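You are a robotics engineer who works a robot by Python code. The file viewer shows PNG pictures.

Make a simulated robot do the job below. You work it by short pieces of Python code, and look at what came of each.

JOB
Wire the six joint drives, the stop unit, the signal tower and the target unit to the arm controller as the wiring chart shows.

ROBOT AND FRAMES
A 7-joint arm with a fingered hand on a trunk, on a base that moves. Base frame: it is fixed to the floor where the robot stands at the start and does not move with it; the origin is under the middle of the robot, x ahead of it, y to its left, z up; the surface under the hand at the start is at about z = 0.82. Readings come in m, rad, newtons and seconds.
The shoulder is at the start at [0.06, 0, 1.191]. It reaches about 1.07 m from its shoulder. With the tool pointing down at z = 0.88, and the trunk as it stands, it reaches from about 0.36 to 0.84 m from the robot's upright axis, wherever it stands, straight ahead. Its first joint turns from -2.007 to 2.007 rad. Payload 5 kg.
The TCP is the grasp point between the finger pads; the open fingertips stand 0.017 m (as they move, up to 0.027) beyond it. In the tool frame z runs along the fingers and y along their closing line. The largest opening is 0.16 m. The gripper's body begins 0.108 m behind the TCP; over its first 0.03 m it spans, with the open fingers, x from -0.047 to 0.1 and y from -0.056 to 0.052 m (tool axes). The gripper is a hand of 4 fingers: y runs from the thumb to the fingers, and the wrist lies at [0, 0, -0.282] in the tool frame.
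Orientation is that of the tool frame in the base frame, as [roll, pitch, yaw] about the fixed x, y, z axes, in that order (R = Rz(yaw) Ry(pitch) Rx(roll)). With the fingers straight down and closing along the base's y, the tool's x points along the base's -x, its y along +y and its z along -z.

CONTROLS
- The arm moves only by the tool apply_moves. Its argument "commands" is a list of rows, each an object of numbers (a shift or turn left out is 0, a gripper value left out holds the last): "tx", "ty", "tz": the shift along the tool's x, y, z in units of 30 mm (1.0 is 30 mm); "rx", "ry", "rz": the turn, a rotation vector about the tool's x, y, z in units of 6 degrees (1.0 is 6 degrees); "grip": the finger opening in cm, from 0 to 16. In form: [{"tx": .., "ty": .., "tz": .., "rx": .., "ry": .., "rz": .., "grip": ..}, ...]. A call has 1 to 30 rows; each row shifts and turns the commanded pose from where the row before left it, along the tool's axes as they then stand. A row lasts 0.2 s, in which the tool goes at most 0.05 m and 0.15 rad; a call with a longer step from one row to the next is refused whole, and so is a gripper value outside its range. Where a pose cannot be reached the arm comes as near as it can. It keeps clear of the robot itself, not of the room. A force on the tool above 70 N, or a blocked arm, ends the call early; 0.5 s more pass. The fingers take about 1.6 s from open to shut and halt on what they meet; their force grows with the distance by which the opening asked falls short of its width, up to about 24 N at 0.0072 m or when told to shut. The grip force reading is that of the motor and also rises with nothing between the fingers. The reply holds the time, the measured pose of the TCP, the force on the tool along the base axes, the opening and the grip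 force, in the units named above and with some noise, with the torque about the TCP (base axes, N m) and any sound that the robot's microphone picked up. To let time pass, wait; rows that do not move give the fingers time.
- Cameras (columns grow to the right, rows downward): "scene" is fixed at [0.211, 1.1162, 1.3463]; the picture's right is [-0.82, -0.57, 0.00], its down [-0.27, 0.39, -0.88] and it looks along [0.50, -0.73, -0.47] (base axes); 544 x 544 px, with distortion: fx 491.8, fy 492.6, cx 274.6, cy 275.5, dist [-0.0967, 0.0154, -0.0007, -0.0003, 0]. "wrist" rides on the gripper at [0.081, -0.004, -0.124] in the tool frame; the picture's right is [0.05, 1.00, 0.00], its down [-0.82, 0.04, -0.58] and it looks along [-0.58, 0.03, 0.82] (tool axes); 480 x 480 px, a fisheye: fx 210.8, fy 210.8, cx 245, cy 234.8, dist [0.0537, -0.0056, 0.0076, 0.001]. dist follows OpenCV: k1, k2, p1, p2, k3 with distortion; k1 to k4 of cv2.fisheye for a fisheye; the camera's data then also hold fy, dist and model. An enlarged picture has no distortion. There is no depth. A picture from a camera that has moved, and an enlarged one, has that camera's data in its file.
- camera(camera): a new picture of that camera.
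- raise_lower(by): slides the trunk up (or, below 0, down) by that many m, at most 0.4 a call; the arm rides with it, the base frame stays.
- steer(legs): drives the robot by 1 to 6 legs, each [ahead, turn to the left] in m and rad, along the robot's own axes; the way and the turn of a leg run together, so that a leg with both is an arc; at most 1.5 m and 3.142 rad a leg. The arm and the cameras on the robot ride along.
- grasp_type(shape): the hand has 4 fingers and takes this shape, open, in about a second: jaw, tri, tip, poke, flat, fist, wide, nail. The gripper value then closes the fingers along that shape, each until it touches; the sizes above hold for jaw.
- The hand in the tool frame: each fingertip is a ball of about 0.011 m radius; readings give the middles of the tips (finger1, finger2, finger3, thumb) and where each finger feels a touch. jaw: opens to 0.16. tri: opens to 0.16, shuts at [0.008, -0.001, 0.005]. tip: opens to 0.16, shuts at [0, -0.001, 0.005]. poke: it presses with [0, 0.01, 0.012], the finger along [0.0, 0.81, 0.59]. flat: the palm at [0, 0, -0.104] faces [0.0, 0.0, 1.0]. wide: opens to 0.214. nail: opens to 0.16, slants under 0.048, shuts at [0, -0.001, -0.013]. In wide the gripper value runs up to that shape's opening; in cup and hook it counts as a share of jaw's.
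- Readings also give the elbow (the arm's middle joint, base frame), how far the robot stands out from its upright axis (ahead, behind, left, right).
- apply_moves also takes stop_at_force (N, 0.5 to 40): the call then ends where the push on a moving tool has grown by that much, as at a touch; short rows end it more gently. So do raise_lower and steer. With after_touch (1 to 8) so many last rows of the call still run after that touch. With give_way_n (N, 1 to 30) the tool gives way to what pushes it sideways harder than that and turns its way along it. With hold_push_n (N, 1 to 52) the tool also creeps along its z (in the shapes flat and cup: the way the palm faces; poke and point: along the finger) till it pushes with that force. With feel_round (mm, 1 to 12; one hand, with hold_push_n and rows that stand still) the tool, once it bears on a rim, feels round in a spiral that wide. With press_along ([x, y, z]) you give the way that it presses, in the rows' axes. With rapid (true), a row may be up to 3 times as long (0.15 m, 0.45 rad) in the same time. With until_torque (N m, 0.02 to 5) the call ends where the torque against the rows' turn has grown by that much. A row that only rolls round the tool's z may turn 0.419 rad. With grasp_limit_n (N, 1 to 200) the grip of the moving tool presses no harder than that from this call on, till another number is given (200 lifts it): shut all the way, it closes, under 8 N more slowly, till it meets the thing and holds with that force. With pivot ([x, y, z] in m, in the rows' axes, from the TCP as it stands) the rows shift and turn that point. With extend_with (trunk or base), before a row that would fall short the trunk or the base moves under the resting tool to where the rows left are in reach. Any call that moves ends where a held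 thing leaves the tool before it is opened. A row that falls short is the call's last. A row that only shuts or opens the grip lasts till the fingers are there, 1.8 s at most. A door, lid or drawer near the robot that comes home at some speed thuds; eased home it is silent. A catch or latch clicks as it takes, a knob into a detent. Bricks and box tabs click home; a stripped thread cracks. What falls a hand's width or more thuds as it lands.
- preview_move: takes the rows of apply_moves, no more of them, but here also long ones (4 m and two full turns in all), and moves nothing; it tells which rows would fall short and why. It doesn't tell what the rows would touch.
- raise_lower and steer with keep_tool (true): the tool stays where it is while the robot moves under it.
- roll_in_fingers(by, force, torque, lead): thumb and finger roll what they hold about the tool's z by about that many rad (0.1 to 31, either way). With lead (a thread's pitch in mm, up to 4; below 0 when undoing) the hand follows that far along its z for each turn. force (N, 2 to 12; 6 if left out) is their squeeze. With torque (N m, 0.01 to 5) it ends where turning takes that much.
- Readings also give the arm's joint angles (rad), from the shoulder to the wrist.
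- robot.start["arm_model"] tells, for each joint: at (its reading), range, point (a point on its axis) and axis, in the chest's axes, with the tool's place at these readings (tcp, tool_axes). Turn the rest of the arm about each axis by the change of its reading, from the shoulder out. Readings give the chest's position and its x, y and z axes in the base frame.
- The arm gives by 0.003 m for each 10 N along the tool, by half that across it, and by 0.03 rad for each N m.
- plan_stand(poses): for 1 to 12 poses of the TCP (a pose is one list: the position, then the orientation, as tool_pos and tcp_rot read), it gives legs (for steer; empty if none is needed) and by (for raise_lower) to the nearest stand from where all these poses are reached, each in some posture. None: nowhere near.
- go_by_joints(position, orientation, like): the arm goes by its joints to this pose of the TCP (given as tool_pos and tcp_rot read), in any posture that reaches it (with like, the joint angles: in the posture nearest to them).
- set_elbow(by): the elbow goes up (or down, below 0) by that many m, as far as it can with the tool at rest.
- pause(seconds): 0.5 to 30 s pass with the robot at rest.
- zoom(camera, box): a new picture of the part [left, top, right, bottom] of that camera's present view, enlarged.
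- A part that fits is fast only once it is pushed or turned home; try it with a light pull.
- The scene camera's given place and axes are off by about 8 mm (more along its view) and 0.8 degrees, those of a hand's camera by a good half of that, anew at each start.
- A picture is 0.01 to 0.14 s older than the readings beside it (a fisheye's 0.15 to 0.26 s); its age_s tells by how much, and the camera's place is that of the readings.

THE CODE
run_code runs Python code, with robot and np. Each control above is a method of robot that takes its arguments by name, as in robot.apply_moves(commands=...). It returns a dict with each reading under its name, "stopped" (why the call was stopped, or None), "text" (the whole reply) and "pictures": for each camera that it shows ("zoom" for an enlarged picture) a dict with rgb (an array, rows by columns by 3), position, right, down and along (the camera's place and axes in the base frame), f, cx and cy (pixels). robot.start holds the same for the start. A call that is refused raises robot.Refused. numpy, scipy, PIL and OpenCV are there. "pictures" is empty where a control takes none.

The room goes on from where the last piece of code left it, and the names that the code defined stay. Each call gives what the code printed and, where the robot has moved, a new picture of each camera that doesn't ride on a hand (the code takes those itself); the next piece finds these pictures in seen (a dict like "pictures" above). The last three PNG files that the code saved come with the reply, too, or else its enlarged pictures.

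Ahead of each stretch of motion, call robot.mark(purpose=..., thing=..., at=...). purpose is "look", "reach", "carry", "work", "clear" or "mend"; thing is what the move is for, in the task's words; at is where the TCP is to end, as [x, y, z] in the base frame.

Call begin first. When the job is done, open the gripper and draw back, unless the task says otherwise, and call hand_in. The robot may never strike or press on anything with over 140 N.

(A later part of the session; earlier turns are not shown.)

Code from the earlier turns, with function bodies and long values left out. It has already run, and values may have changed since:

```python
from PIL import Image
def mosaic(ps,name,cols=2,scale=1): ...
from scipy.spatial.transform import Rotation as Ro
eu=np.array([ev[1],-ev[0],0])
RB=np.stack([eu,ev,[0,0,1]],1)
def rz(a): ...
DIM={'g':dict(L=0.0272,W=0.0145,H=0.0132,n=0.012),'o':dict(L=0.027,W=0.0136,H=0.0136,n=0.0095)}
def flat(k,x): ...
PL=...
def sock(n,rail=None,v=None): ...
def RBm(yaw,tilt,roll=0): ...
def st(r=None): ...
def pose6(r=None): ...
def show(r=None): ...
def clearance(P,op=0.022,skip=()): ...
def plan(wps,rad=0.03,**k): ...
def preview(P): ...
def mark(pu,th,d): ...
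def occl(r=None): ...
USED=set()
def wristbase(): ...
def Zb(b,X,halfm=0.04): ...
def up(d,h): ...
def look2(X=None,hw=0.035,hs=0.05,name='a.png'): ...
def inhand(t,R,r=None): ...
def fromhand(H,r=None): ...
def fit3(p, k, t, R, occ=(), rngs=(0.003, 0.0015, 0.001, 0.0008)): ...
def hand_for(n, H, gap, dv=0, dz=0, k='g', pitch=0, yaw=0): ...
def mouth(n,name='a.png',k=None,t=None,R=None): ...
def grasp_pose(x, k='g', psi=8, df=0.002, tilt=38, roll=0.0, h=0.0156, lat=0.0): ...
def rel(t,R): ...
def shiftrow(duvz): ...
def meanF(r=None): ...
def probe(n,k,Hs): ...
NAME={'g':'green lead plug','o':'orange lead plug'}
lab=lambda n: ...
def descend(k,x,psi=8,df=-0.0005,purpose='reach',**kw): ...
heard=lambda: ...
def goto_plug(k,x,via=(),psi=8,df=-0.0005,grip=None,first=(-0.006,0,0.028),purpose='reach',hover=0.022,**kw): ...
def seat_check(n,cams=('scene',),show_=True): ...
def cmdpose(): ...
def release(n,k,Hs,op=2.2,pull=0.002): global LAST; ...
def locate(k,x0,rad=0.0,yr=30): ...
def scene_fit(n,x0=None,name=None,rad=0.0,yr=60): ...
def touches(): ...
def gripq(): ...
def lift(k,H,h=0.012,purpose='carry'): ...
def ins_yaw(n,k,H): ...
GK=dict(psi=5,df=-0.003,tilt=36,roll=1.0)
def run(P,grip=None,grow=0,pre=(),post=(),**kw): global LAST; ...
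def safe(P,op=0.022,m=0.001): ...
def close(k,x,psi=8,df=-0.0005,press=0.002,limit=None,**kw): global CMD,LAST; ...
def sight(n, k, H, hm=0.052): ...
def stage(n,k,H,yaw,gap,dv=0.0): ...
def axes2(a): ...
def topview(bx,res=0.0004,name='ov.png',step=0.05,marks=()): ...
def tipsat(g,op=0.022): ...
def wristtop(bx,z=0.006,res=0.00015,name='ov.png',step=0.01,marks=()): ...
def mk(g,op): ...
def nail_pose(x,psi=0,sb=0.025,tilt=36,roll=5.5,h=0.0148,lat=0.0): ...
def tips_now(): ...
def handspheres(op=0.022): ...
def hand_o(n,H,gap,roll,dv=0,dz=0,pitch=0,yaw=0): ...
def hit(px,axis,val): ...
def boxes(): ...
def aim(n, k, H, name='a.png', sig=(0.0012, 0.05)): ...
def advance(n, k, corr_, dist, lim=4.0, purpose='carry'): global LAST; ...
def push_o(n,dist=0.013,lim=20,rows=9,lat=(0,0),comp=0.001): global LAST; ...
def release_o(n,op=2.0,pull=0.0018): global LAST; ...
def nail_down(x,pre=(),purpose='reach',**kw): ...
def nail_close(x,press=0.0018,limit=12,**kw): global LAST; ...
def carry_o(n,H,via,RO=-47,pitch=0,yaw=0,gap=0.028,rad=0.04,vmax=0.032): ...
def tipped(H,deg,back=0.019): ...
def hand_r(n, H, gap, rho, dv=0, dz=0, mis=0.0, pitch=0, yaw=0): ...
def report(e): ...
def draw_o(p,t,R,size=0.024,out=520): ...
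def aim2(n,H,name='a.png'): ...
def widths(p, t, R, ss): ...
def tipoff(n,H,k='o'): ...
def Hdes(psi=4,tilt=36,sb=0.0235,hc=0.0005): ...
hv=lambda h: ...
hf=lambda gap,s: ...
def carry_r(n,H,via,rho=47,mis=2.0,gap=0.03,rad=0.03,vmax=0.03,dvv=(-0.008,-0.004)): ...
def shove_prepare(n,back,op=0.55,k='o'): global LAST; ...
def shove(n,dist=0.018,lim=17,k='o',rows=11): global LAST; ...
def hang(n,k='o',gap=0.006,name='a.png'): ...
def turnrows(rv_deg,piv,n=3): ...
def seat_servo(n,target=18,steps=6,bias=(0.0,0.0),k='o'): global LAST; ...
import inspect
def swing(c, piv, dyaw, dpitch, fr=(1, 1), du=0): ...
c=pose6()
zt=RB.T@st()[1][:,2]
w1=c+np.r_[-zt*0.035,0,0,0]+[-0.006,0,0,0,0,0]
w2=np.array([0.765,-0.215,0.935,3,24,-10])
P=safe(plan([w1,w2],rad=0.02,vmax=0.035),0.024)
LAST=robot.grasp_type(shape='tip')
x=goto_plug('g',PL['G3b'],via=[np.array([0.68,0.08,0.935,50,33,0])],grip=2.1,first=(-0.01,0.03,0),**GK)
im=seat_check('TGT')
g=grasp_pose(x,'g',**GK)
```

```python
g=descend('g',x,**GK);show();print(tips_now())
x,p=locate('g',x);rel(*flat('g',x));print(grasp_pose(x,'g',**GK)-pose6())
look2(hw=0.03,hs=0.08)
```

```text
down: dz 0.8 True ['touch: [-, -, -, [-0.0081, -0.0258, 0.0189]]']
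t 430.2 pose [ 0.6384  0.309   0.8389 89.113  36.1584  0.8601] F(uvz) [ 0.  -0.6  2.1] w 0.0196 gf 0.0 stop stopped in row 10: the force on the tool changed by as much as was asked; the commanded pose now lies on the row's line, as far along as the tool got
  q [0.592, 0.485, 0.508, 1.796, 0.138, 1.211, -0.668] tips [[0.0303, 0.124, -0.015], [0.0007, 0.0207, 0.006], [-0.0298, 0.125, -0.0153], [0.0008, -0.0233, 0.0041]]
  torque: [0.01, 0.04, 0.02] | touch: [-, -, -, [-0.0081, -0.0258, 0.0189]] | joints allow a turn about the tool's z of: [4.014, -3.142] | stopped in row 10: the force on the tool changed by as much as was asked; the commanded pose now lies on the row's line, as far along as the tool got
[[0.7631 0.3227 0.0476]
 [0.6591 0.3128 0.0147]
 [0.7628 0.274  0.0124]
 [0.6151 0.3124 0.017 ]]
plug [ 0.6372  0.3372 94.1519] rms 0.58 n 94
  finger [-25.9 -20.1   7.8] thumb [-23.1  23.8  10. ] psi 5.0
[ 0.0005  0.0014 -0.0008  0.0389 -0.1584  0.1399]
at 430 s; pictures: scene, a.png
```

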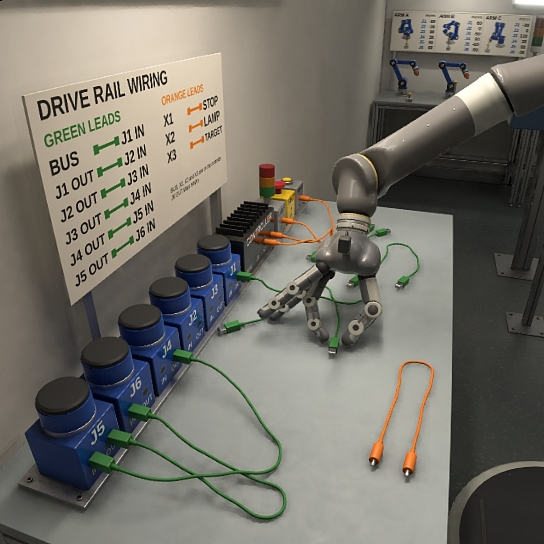

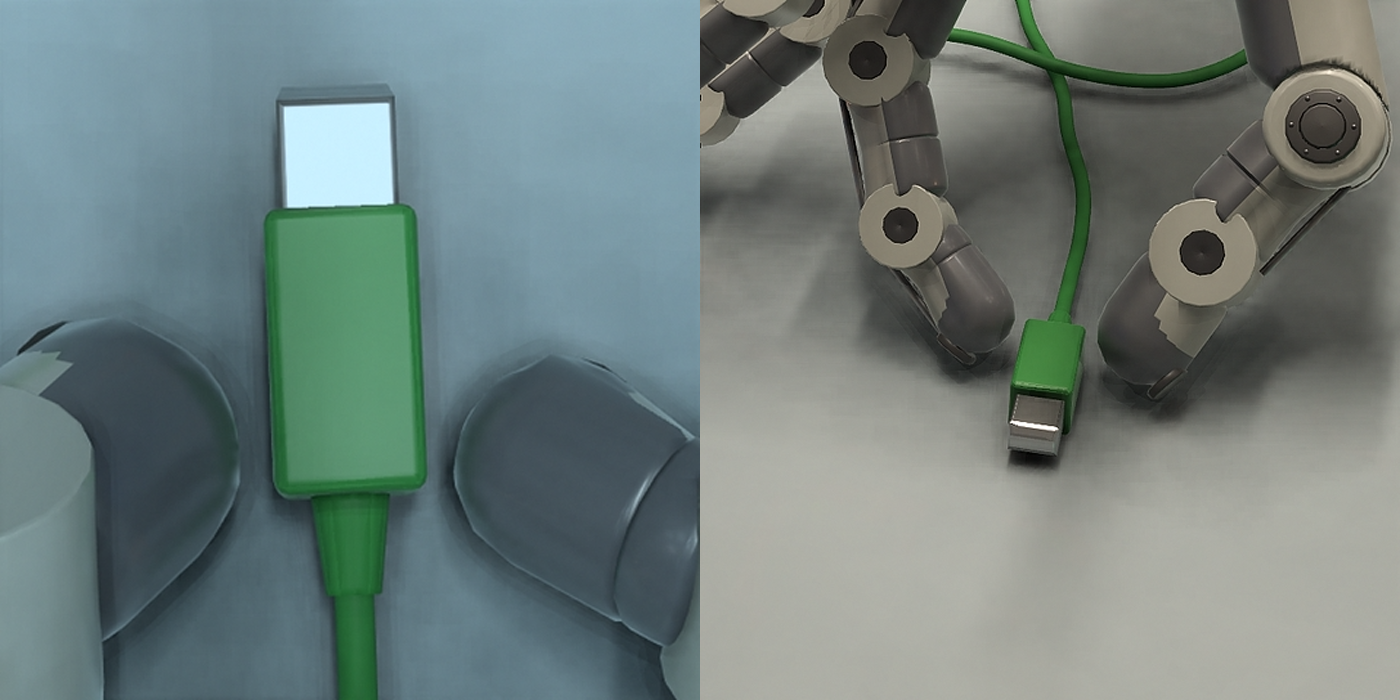

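```python
def lift2(k,H,h=0.012,purpose='carry'):
    c=pose6();mark(purpose,NAME[k],up(c,h));run(np.array([up(c,h/3),up(c,h)]),post=[{'tx':0}]);q=gripq()
    t,R=fromhand(H);pw=Zb(wristbase(),t-R[:,0]*0.012,0.03);t2,R2,m=fit3(pw,k,t,R,occl());rel(t2,R2)
    return inhand(t2,R2),pw
x,H0=close('g',x,press=0.002,limit=12,**GK);gripq();ck=LAST['clock']
H1,pw=lift('g',H0);print(ck,LAST['clock'],touches())
look2(hw=0.03,hs=0.03)
d=stage('J4I','g',H1,15,0.056,dv=0.003);print(d,ins_yaw('J4I','g',H1))
```

```text
plug [ 0.6373  0.3372 94.1451] rms 0.54 n 94
  finger [-25.9 -20.    7.8] thumb [-23.1  23.9  10. ] psi 5.0
  xy error [0.6 1.4]
plug [ 0.6381  0.3377 92.3973] rms 0.80 n 58
  finger [-24.6 -15.2   7.7] thumb [-22.8  17.7  10.3] psi 3.3
  w 0.0099 gf 11.9 F [ 0.1 -0.1  5.5]
  normals down: finger -5 thumb 42 w 0.0099 gf 11.9
  normals down: finger 10 thumb 14 w 0.0099 gf 5.6
  finger [-24.2 -14.8   7.9] thumb [-22.6  18.1  10.3] psi 4.1
431.7 432.6 [None, [-0.0017, 0.0064, 0.0066], None, [-0.0006, -0.0089, 0.0059]]
[ 0.7766  0.513   0.8784 10.8198 36.0985  0.4909] -2.7384378597198142
at 433 s; pictures: scene, a.png
```

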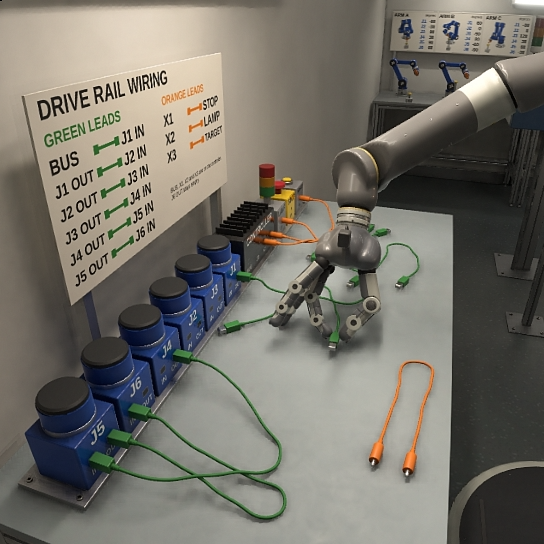

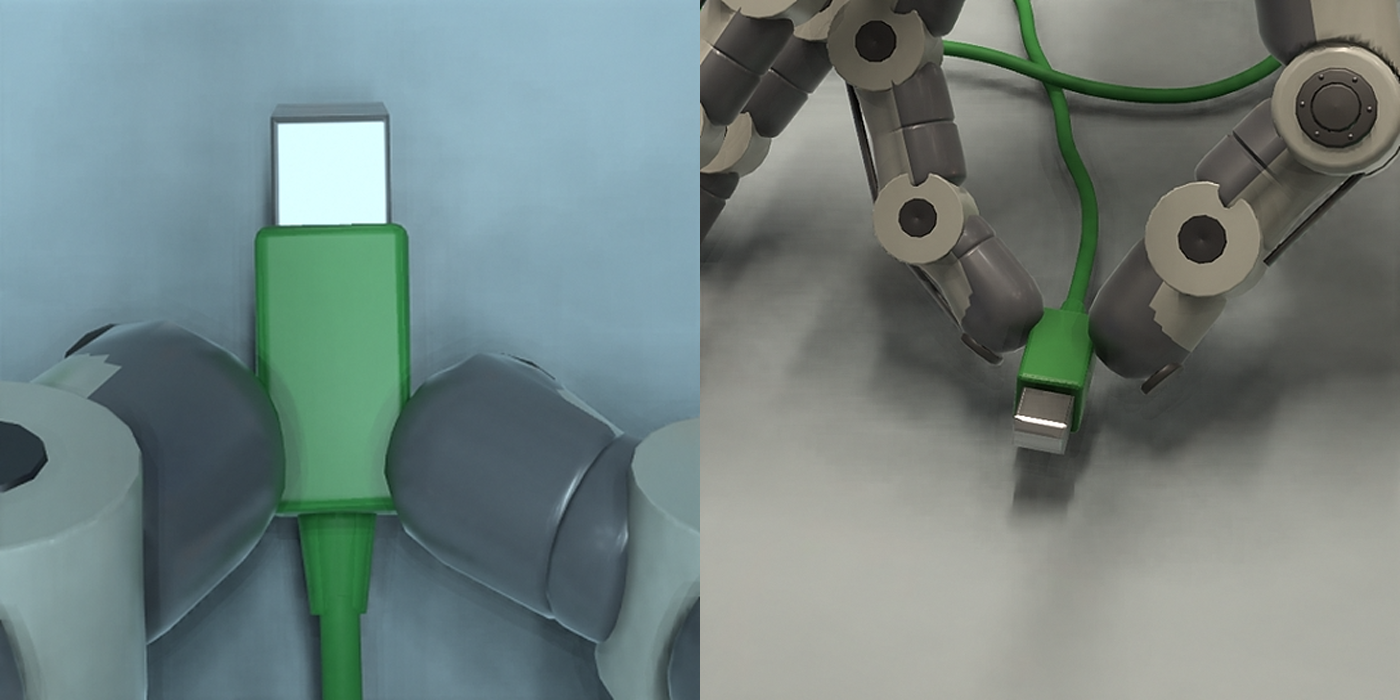

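```python
def to_stage(n,k,H1,via,syaw=15,gap=0.056,dv=0.003,vmax=0.03,rad=0.03):
    d=stage(n,k,H1,syaw,gap,dv=dv);print('stage',d,'ins yaw %.1f'%ins_yaw(n,k,H1))
    P=safe(plan([v(d) if callable(v) else v for v in via]+[d],rad=rad,vmax=vmax,wmax=0.11),0.01)
    mark('carry',NAME[k]+' to '+lab(n),d);run(P,post=[{'tx':0}]*2,grasp_limit_n=200);ck=LAST['clock']
    assert touches()[1] is not None and touches()[3] is not None,touches()
    H2,ds,o,pw,m=sight(n,k,H1);print('q %.2f'%o['q'],o['dv'],o['dz'],ds,len(m['I']),H2[0]-H1[0],touches(),LAST['grip_force'],ck);gripq()
    mosaic([pw,o['im']],'b.png');return H2,ds
c=pose6()
H2,ds=to_stage('J4I','g',H1,[c+[0.003,0.03,0.03,-5,0,0],np.array([0.70,0.45,0.892,45,36,0.7])])
H3,tip=aim('J4I','g',H2,sig=(np.array([0.0008,0.0008,0.001]),np.array([0.02,0.12,0.02])))
```

```text
stage [ 0.7766  0.513   0.8784 10.8198 36.0985  0.4909] ins yaw -2.7
rows 15 {'table': 0.0034}
q 0.92 -0.0002 -0.0028 [-0.0011 -0.0002  0.    ] 58 [-0.0001  0.0005 -0.0001] [None, [-0.0009, 0.0071, 0.0054], None, [-0.0011, -0.0081, 0.0067]] 11.2 436.4
  normals down: finger -4 thumb 15 w 0.0095 gf 11.2
socket [(0.93, array([1.2, 0.2, 0.6])), (0.91, array([0.1, 0. , 0. ]))] 
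 tip [-44.6  12.3   3.9] moved [ 1.6  0.3 -0.9] ang [15.   1.6  0.8] was [15.1  0.3  0.4] sd [0.1 0.1 0.2] [1.1 0.8 0.5] [59, 49]
at 436 s; pictures: scene, b.png, a.png
```

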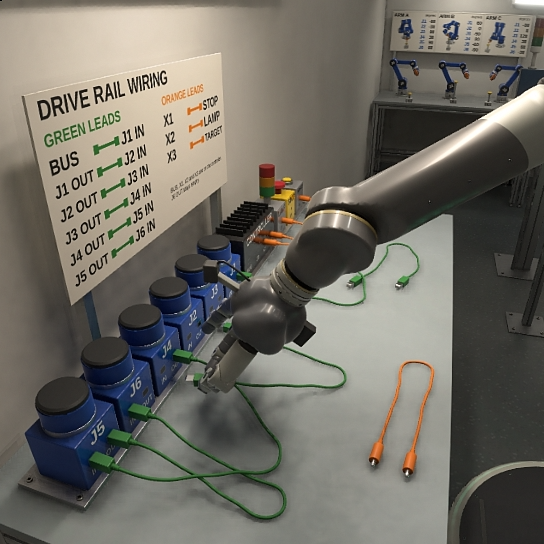

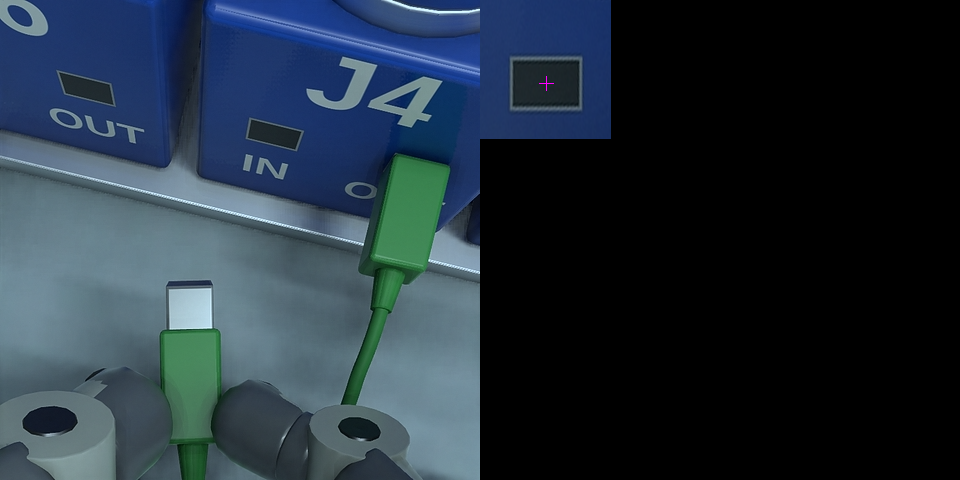

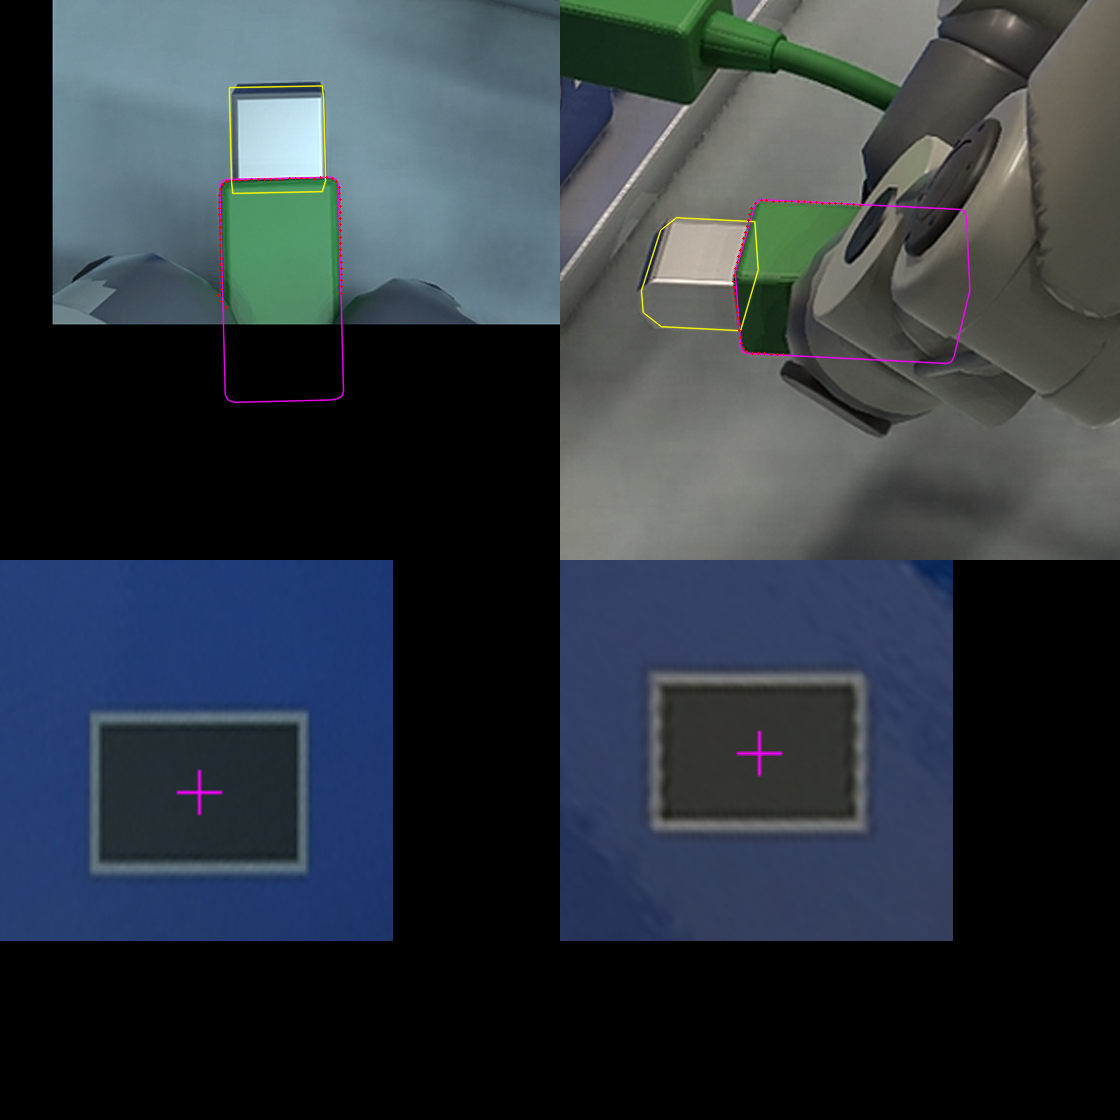

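```python
def touch_in2(n,k,H,yaw=None,dv=0.0,dz=0.0,lim=4.0):
    if yaw is None: yaw=ins_yaw(n,k,H)
    L=DIM[k]['n'];hf=lambda gap:hand_for(n,H,gap,dv=dv,dz=dz,k=k,yaw=yaw)
    P=np.r_[plan([hf(L+0.011),hf(L+0.006)],vmax=0.012,wmax=0.1,rad=0.004,ease=1),[hf(g) for g in np.r_[L+0.003,np.arange(L+0.0008,L-0.0075,-0.0014)]]]
    print(len(P),clearance(P[:-4],0.01),'yaw %.1f'%yaw);assert len(P)<=28
    pv=preview(P);assert 'every row is in reach' in pv,pv
    mark('carry',NAME[k]+' to '+lab(n),hf(L-0.0027));run(P,post=[{'tx':0}]*2,stop_at_force=lim,after_touch=2)
    Hs=inhand(*fit3(Zb(wristbase(),fromhand(H)[0]-eu*0.006,0.036),k,*fromhand(H),occl())[:2]);probe(n,k,Hs);gripq();print(tipoff(n,Hs,k),LAST['clock']);mouth(n,'b.png');return Hs
print(pose6())
Hs=touch_in2('J4I','g',H3)
```

```text
[ 0.7752  0.5133  0.8828 10.9175 36.3313  0.9506]
12 {'drives': 0.0113, 'cyl': 0.0163} yaw -2.2
[0.8217 0.5129 0.8801] F [-0.8 -0.2  0.1] gf 10.9 w 0.0095 slip [0. 0. 0.] gap 11.0 ['mean force: [-0.65, -0.45, 0.09]', 'torque: [-0.01, 0.01, 0.0]', 'touch: [-, [-0.0012, 0.0072, 0.0062], -, [-0.0014, -0.0078, 0.0071]]', 'a touch in row 12; it went on from row 13']
  normals down: finger 4 thumb 17 w 0.0095 gf 10.9
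[ 1.3 -0.4  0.3] 440.3
at 440 s; pictures: scene, b.png
```

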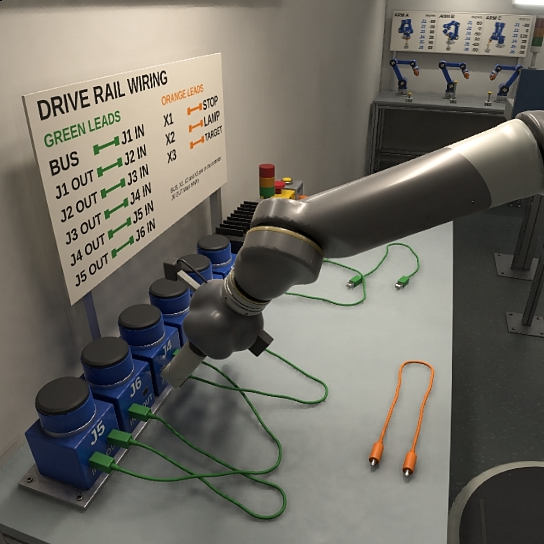

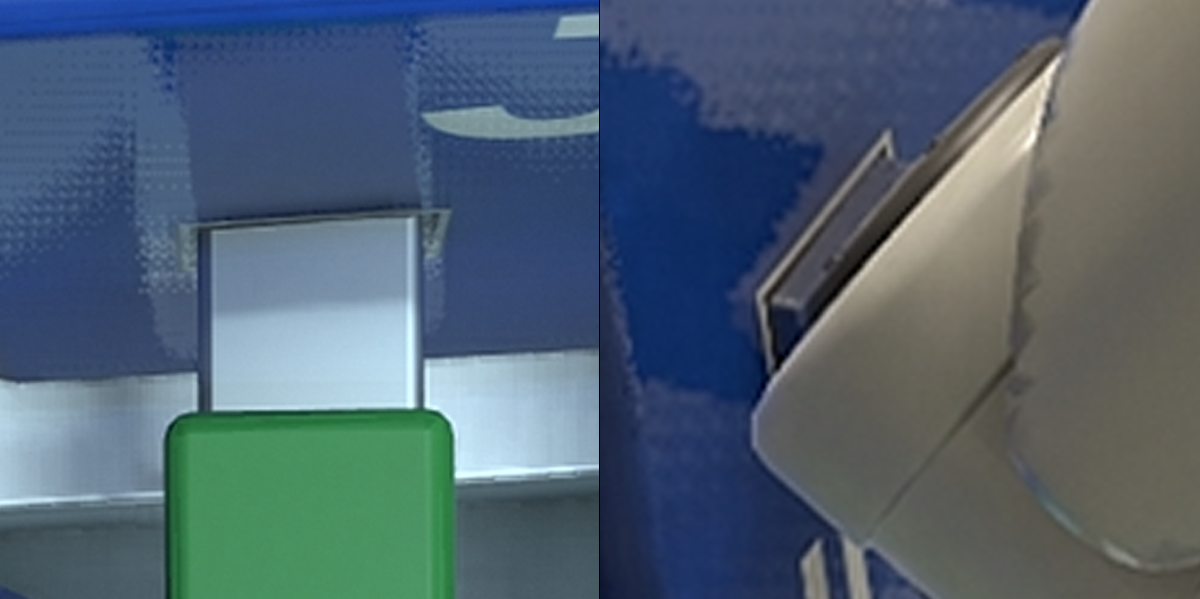

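```python
def push2(n,k,Hs,dyaw=1.5,dist=0.019,dz=-0.002,dv=0.0,lim=22,rows=11):
    c=pose6();piv=RB.T@sock(n)
    P=[]
    for i in range(1,rows+1):
        a=dyaw*min(1,i/3);e=c.copy();e[3]+=a;e[:3]=piv+Ro.from_euler('z',a,degrees=True).apply(c[:3]-piv)+[dist*i/rows,dv*min(1,i/3),dz*min(1,i/5)];P.append(e)
    mark('work',NAME[k]+' into '+lab(n),c+[0.0105,0,0,0,0,0]);run(np.array(P),post=[{'tx':0}]*2,stop_at_force=lim,after_touch=2);probe(n,k,Hs);gripq();mouth(n,'b.png');return heard()
push2('J4I','g',Hs)
```

```text
[0.8333 0.515  0.879 ] F [-21.4  -0.7   3.3] gf 23.7 w 0.0106 slip [-1.4 -0.6  0. ] gap 0.9 ['mean force: [-20.3, -6.78, 3.32]', 'torque: [0.06, 0.06, -0.3]', 'touch: [[0.0375, 0.0945, 0.0086], [-0.001, 0.0072, 0.0058], -, [-0.0007, -0.0086, 0.006]]']
  normals down: finger -0 thumb 18 w 0.0106 gf 23.7
at 443 s; pictures: scene, b.png
```

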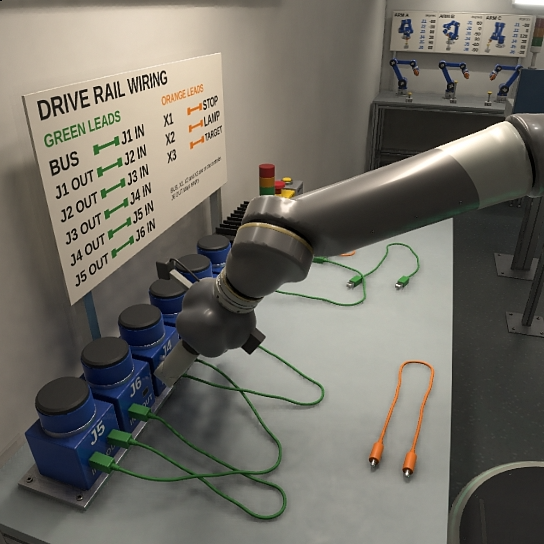

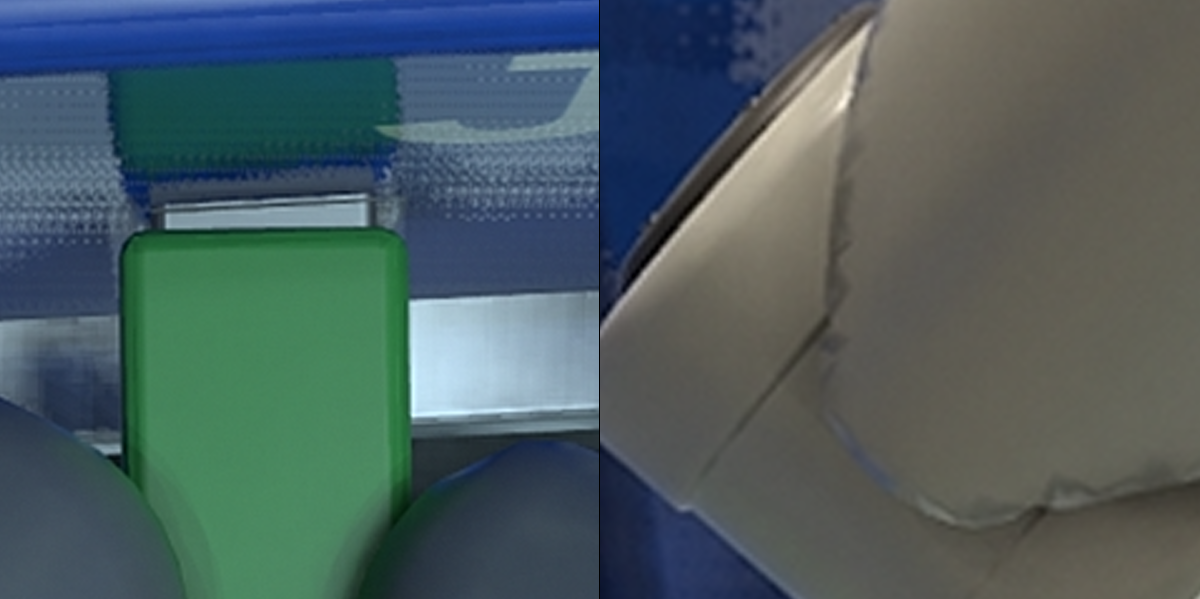

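```python
def nudge(n,k,Hs,d,rows=3):
    global LAST
    d=np.array(d,float);mark('work',NAME[k]+' into '+lab(n),pose6()+np.r_[d,0,0,0])
    LAST=robot.apply_moves(commands=[shiftrow(d/rows)]*rows+[{'tx':0}]*2);probe(n,k,Hs);gripq();mouth(n,'b.png');return heard()
nudge('J4I','g',Hs,[0.0015,-0.002,0.0005])
```

```text
[0.8336 0.5133 0.8792] F [-21.8   2.6   2.8] gf 24.4 w 0.0106 slip [-1.3 -0.3  0. ] gap 0.5 ['mean force: [-21.65, -3.79, 2.82]', 'torque: [0.0, -0.04, -0.67]', 'touch: [[0.0368, 0.0969, 0.0099], [-0.001, 0.0069, 0.0061], -, [-0.0005, -0.0077, 0.0055]]', 'heard: snap']
  normals down: finger 2 thumb 15 w 0.0106 gf 24.4
at 444 s; pictures: scene, b.png
```

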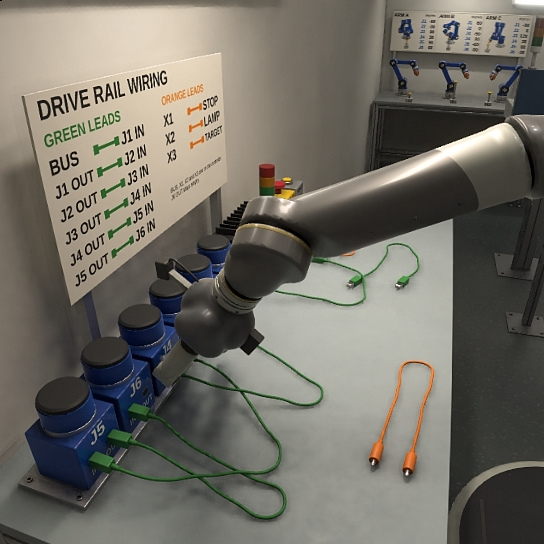

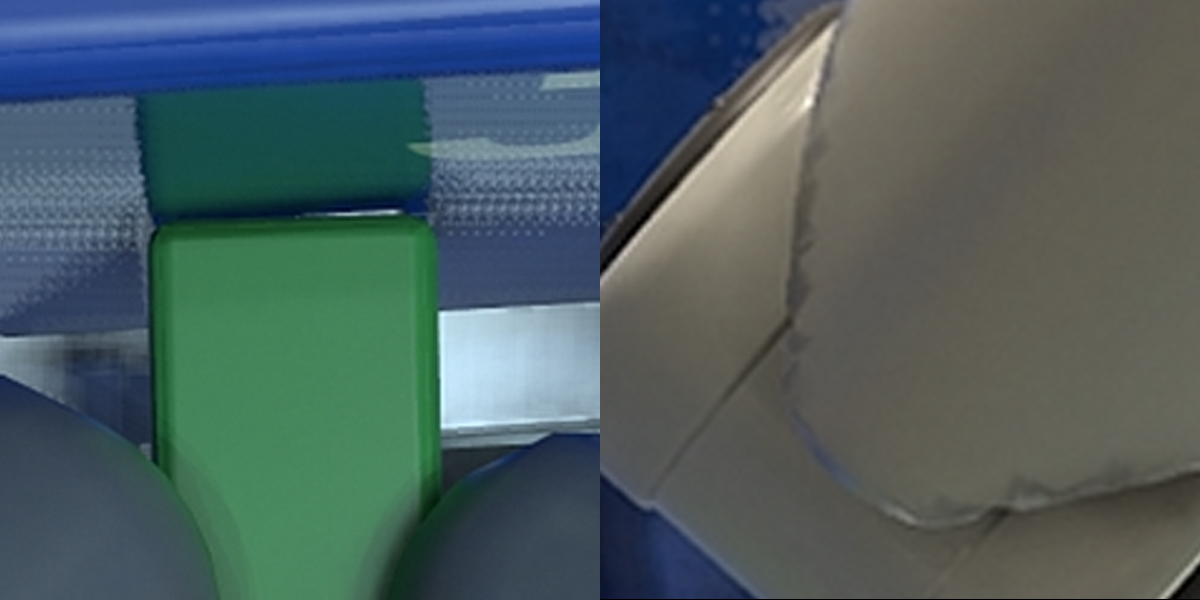

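```python
Hs=inhand(sock('J4I'),RB)
release('J4I','g',Hs);show()
topview((0.45,0.87,-0.32,0.62),res=0.0007,name='ov.png')
wristtop((0.70,0.87,0.25,0.47),res=0.0003,name='a.png')
```

```text
[0.8319 0.5116 0.8788] F [0.2 4.5 0.2] gf 24.0 w 0.009 slip [0.5 1.9 0. ] gap 1.1 ['torque: [0.06, -0.05, -0.37]', 'touch: [[0.0365, 0.0994, 0.0112], [-0.0014, 0.0065, 0.0069], -, [-0.001, -0.0088, 0.0075]]']
t 447.4 pose [ 0.8316  0.514   0.8795 -5.7389 35.1224  0.1215] F(uvz) [0.  1.5 0.9] w 0.024 gf 0.1 stop None
  q [-0.778, 0.693, -0.503, 1.337, -0.232, 0.757, 2.005] tips [[0.0296, 0.1242, -0.0137], [-0.0001, 0.0206, 0.0049], [-0.0297, 0.1242, -0.0146], [0.0, -0.024, 0.0041]]
  mean force: [-0.09, 1.06, 0.96] | torque: [-0.04, 0.03, 0.0] | touch: [-, [-0.0028, 0.0338, 0.0064], -, -] | joints allow a turn about the tool's z of: [1.92, -5.411]
at 447 s; pictures: scene, b.png, ov.png, a.png
```

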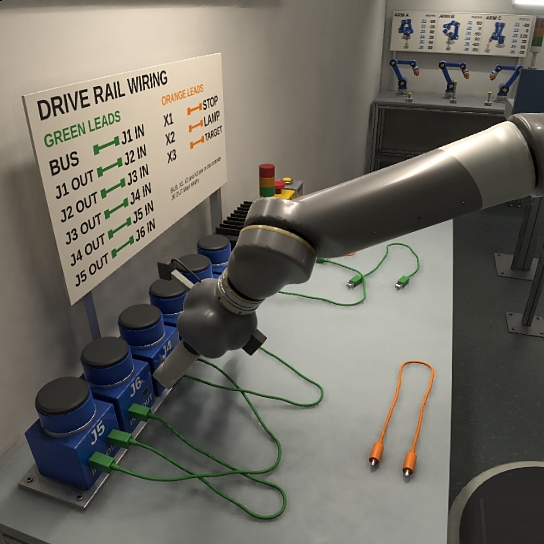

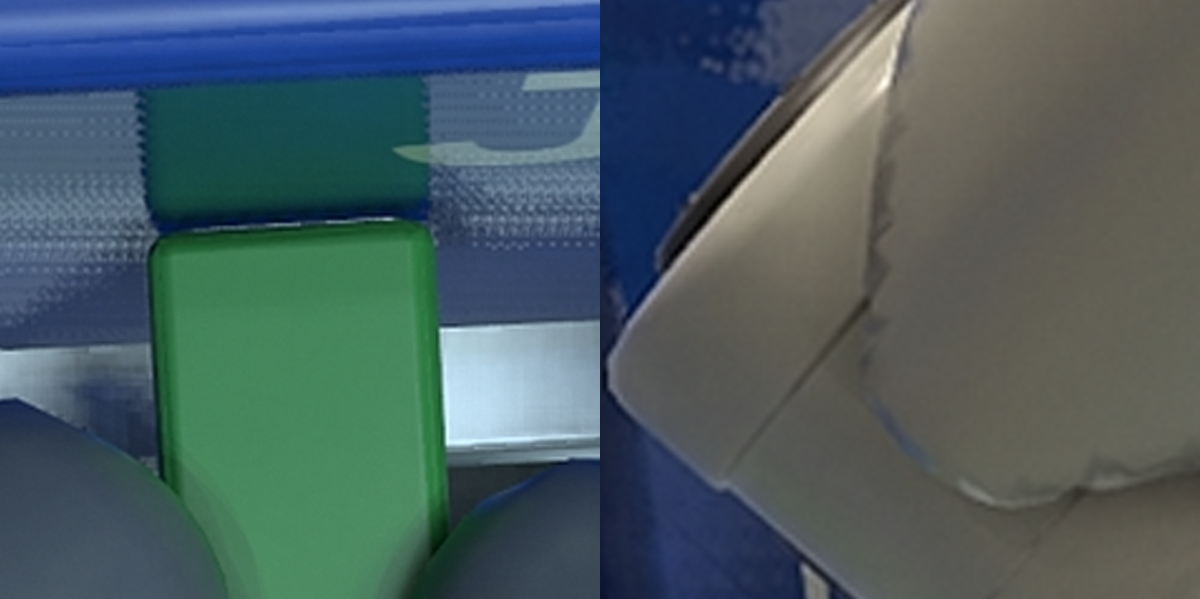

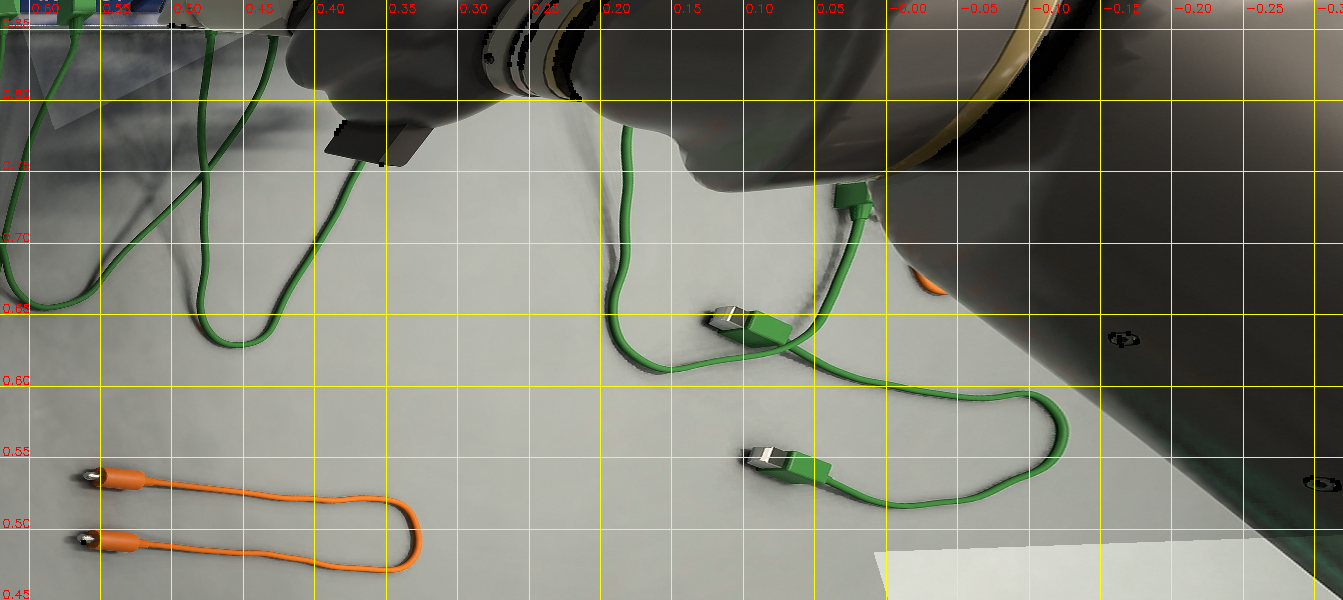

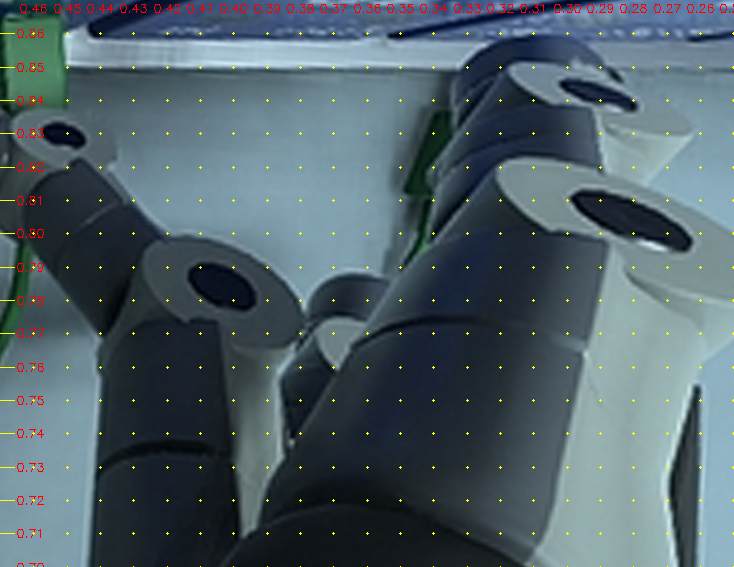

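```python
def goto2(k,x,via=(),grip=None,first=(-0.006,0,0.028),purpose='reach',hover=0.022,srch=0.0,yr=30,last=0.022,grow=2,**kw):
    hov=up(grasp_pose(x,k,**kw),hover);c=pose6()
    P=safe(plan([c+np.r_[first,0,0,0]]+list(via)+[up(hov,last),hov],rad=0.022)[0:],0.022,m=-0.004)
    assert min([1]+list(clearance(P[2:]).values()))>0.001
    mark(purpose,NAME[k],hov);run(P,grip=grip,grow=grow,post=[{'tx':0}]);show()
    x,p=locate(k,x,rad=srch,yr=yr);return x
x=goto2('g',np.array([0.834,0.329,-17.]),via=[np.array([0.805,0.44,0.915,-12,36,0.5])],grip=2.1,first=(-0.008,0.001,0.03),hover=0.03,last=0.025,srch=0.008,yr=20,**GK)
g=grasp_pose(x,'g',**GK);print(g,clearance([g],0.021),tipsat(g,0.021));wristtop((0.72,0.87,0.19,0.38),res=0.00025,marks=mk(g,0.021))
Image.fromarray(seat_check('J4I')).save('a.png')
```

```text
rows 8 {'drives': 0.0132, 'cyl': 0.0182}
t 449.7 pose [  0.8113   0.3319   0.8674 -21.0473  35.8714   0.8168] F(uvz) [0.  0.  0.7] w 0.021 gf 0.1 stop None
  q [-0.737, 0.569, -0.653, 1.637, -0.208, 0.597, 2.128] tips [[0.0296, 0.1242, -0.0137], [0.0003, 0.0207, 0.0062], [-0.03, 0.1256, -0.0146], [-0.0002, -0.0226, 0.0038]]
  torque: [0.02, 0.03, -0.02] | joints allow a turn about the tool's z of: [1.92, -5.585]
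search [  0.835    0.3285 -19.    ] 1.0
plug [  0.8356   0.3272 -21.1516] rms 0.80 n 93
[  0.8107   0.337    0.8381 -26.1516  36.       1.    ] {'table': -0.0, 'plate': 0.0157} {'f': array([0.8046, 0.3167, 0.0134]), 'th': array([0.8235, 0.3572, 0.0155]), 'nail': array([ 0.8282,  0.36  , -0.0015]), 'i1': array([0.7706, 0.2191, 0.0455]), 'i3': array([0.7273, 0.241 , 0.0102]), 'i3h': array([ 0.7503,  0.2624, -0.0047])}
J4I seat: front [-0.4 -0.4 -0.2] ang [-2.5 -0.8 -1.5] sd 0.38 [101]
at 450 s; pictures: scene, ov.png, a.png
```

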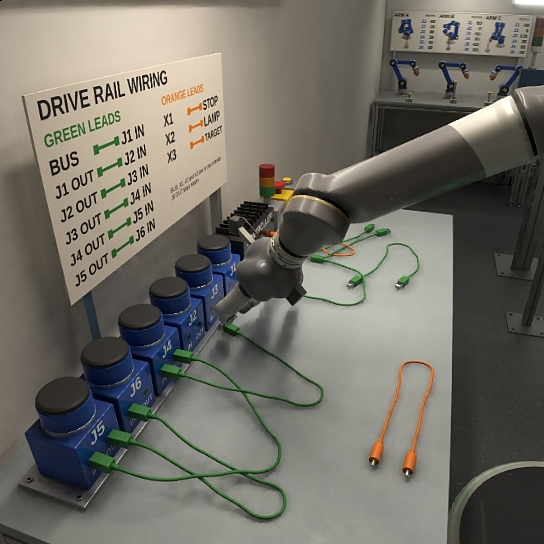

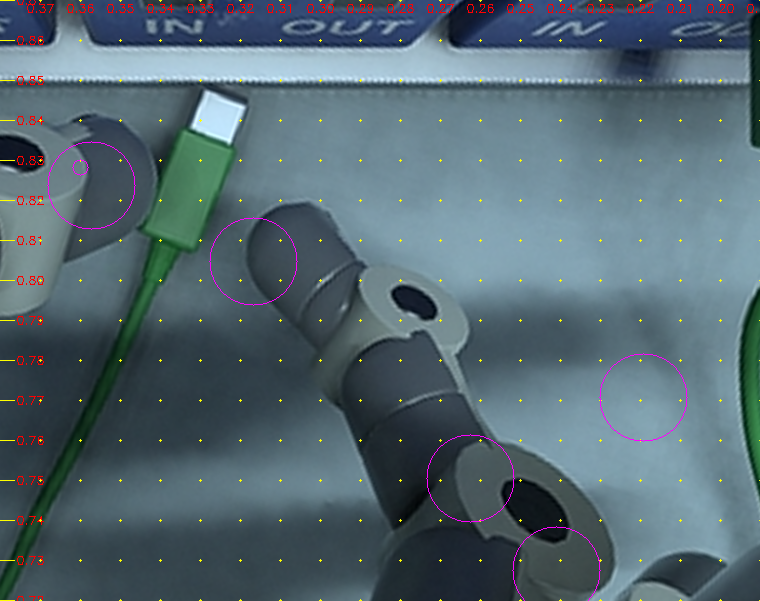

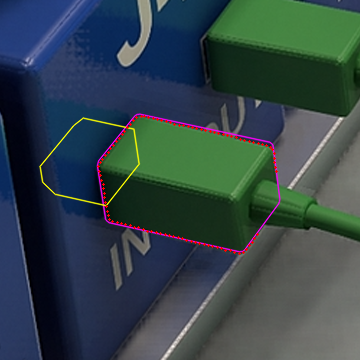

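```python
g=descend('g',x,**GK);print(tips_now())
x,H0=close('g',x,press=0.002,limit=12,**GK);gripq();ck=LAST['clock']
look2(hw=0.03,hs=0.03)
```

```text
down: dz 1.4 True ['touch: [-, -, -, [-0.0085, -0.0261, 0.0183]]']
[[0.7687 0.2193 0.0465]
 [0.8038 0.318  0.0149]
 [0.7245 0.2402 0.0124]
 [0.8213 0.3576 0.0172]]
plug [  0.836    0.327  -21.4195] rms 0.45 n 94
  finger [-26.7 -20.1   8. ] thumb [-24.8  23.1  10.3] psi 4.8
  xy error [ 1.7 -1.3]
plug [  0.8343   0.3263 -25.4285] rms 0.99 n 58
  finger [-22.1 -15.1   7.5] thumb [-24.1  18.3   8.9] psi 1.0
  w 0.0118 gf 12.2 F [-1.1 -0.6  5.2]
  normals down: finger -2 thumb 18 w 0.0118 gf 12.2
at 454 s; pictures: scene, a.png
```

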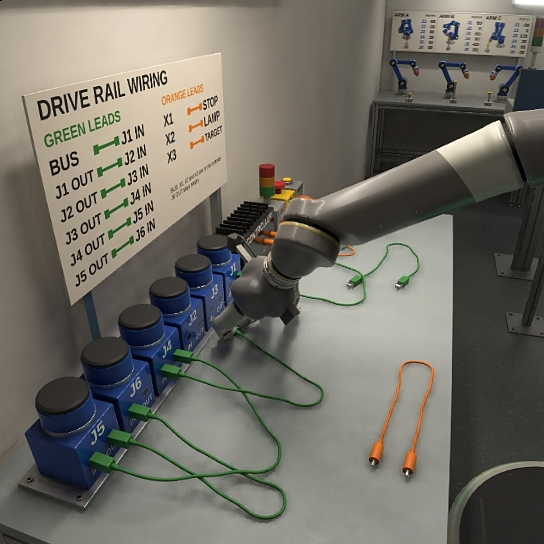

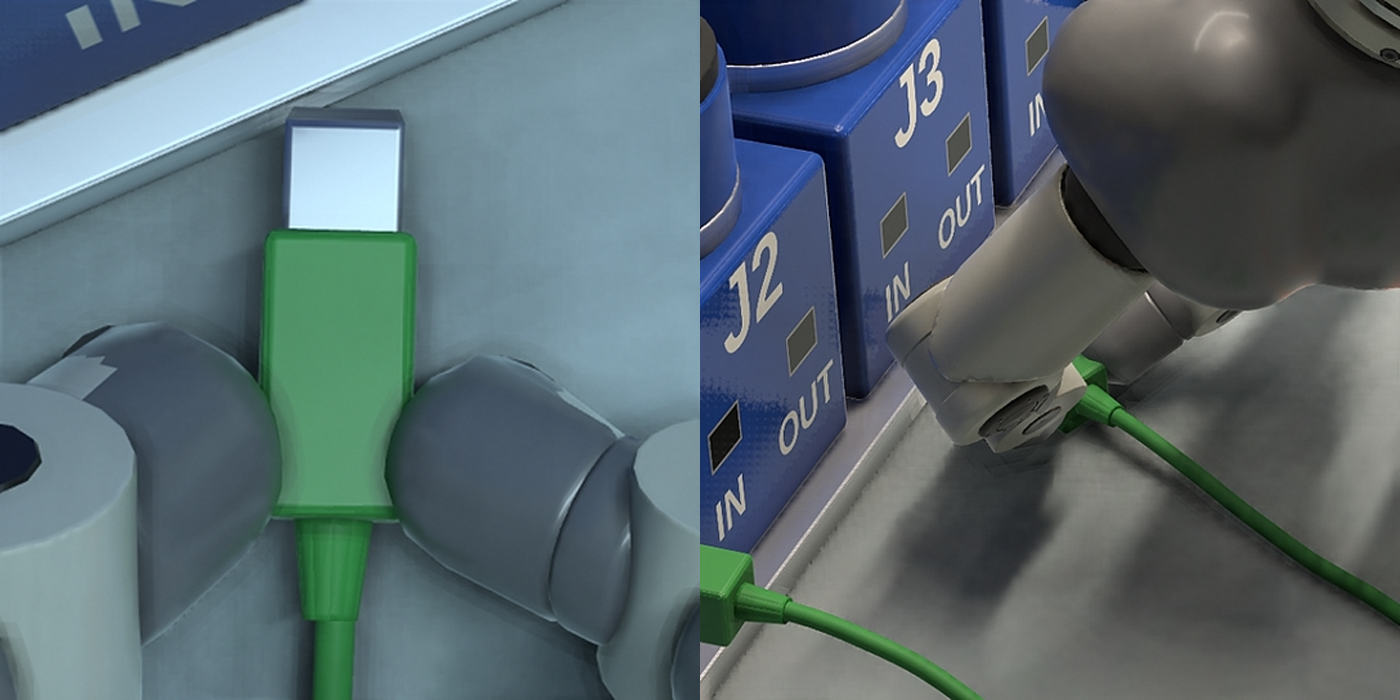

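```python
c=pose6();mark('carry',NAME['g'],up(c,0.012));run(np.array([up(c,0.004)+[-0.001,0,0,0,0,0],up(c,0.012)+[-0.005,0,0,0,0,0]]));gripq()
t,R=fromhand(H0);pw=Zb(wristbase(),t-R[:,0]*0.012,0.03);t2,R2,m=fit3(pw,'g',t,R,occl());rel(t2,R2);H1=inhand(t2,R2)
d=stage('J3O','g',H1,5,0.05,dv=0.006);print(d,ins_yaw('J3O','g',H1))
for e in (d,hand_for('J3O',H1,0.02,yaw=-4),hand_for('J3O',H1,0.0,yaw=-3)):
    Rh=RB.T@RBm(*e[3:]);print(e,[(e[:3]+Rh@np.array(q)).round(4) for q in ([0.03,0.094,0.005],[-0.03,0.094,0.005])])
look2(hw=0.03,hs=0.06)
```

```text
normals down: finger -4 thumb 10 w 0.0107 gf 5.1
  finger [-22.9 -15.2   6.7] thumb [-24.1  19.1   8.9] psi 1.0
[ 0.783   0.3033  0.8779  3.9479 35.6973  0.4933] -4.0
[ 0.783   0.3033  0.8779  3.9479 35.6973  0.4933] [array([0.8167, 0.2112, 0.8905]), array([0.7681, 0.2082, 0.8555])]
[ 0.8131  0.3007  0.8779 -5.0521 35.6973  0.4933] [array([0.832 , 0.2046, 0.8905]), array([0.7835, 0.2092, 0.8555])]
[ 0.833   0.2989  0.8779 -4.0521 35.6973  0.4933] [array([0.8536, 0.2031, 0.8905]), array([0.805 , 0.2068, 0.8555])]
at 455 s; pictures: scene, a.png
```

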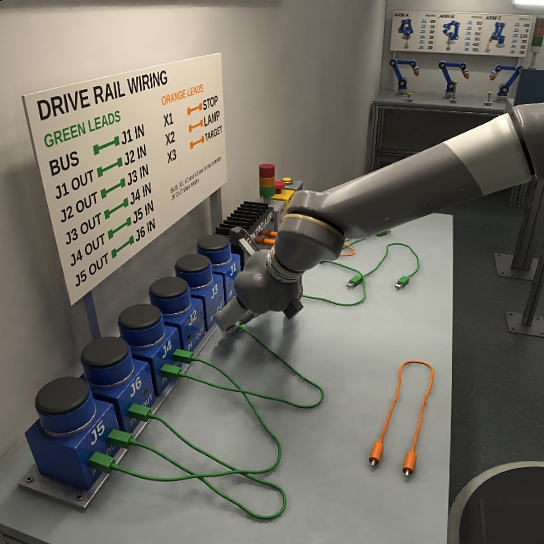

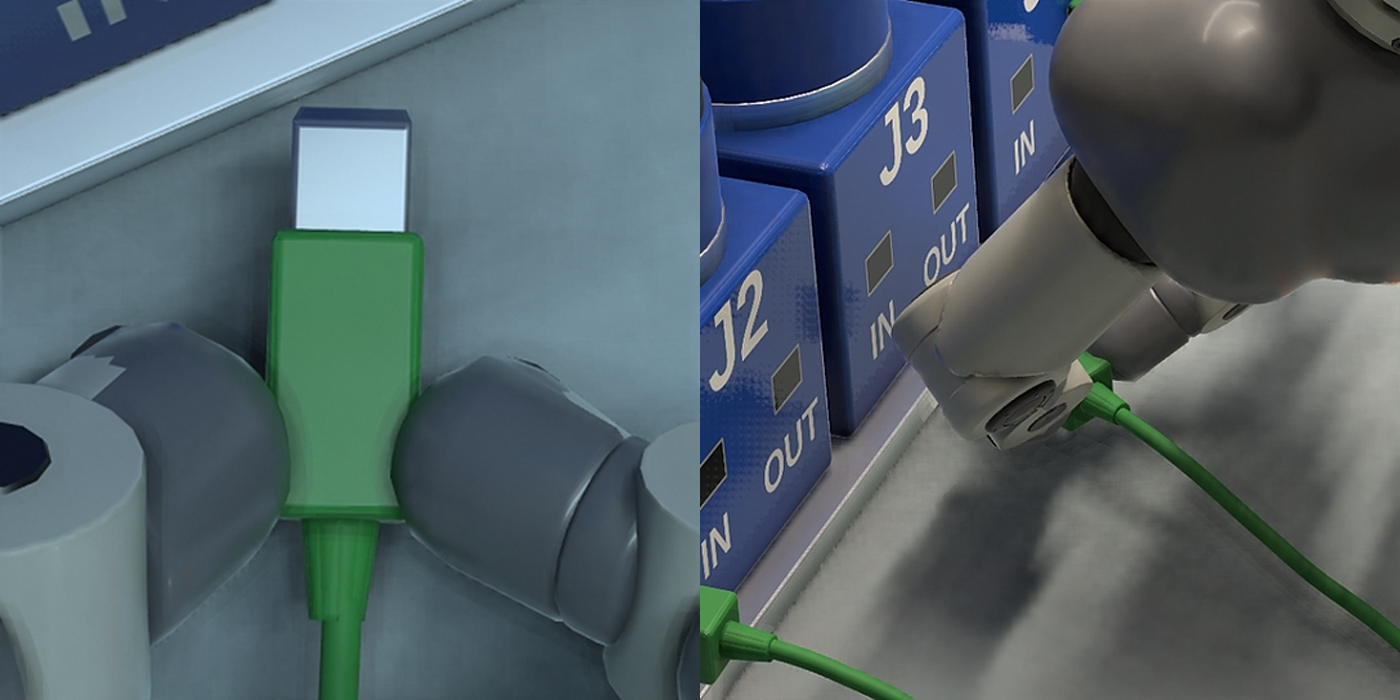

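```python
c=pose6()
H2,ds=to_stage('J3O','g',H1,[np.array([0.785,0.33,0.872,-8,36,0.6])],syaw=12,gap=0.052,dv=0.012,vmax=0.02)
H3,tip=aim('J3O','g',H2,sig=(np.array([0.0008,0.0008,0.001]),np.array([0.02,0.12,0.02])));print(pose6(),meanF())
```

```text
stage [ 0.7812  0.3088  0.8779 10.9479 35.6973  0.4933] ins yaw -4.0
rows 8 {'table': 0.0007}
q 0.93 0.0008 0.0 [0.     0.0008 0.    ] 57 [-0.     -0.0002 -0.    ] [None, [0.0002, 0.0079, 0.006], None, [-0.0008, -0.0078, 0.0062]] 10.8 457.2
  normals down: finger -5 thumb 13 w 0.0115 gf 10.8
socket [(0.95, array([-0. , -0.8,  0.1])), (0.9, array([ 0., -0.,  0.]))] 
 tip [-39.8  22.1  -0.1] moved [-0.3 -0.8 -0.3] ang [12.9 -1.8  0.7] was [12.9  0.4  0.2] sd [0.1 0.1 0.1] [1.1 0.8 0.4] [54, 48]
[ 0.782   0.312   0.8783 11.0306 36.0424  0.7224] [-0.1631  0.3619  0.04  ]
at 457 s; pictures: scene, b.png, a.png
```

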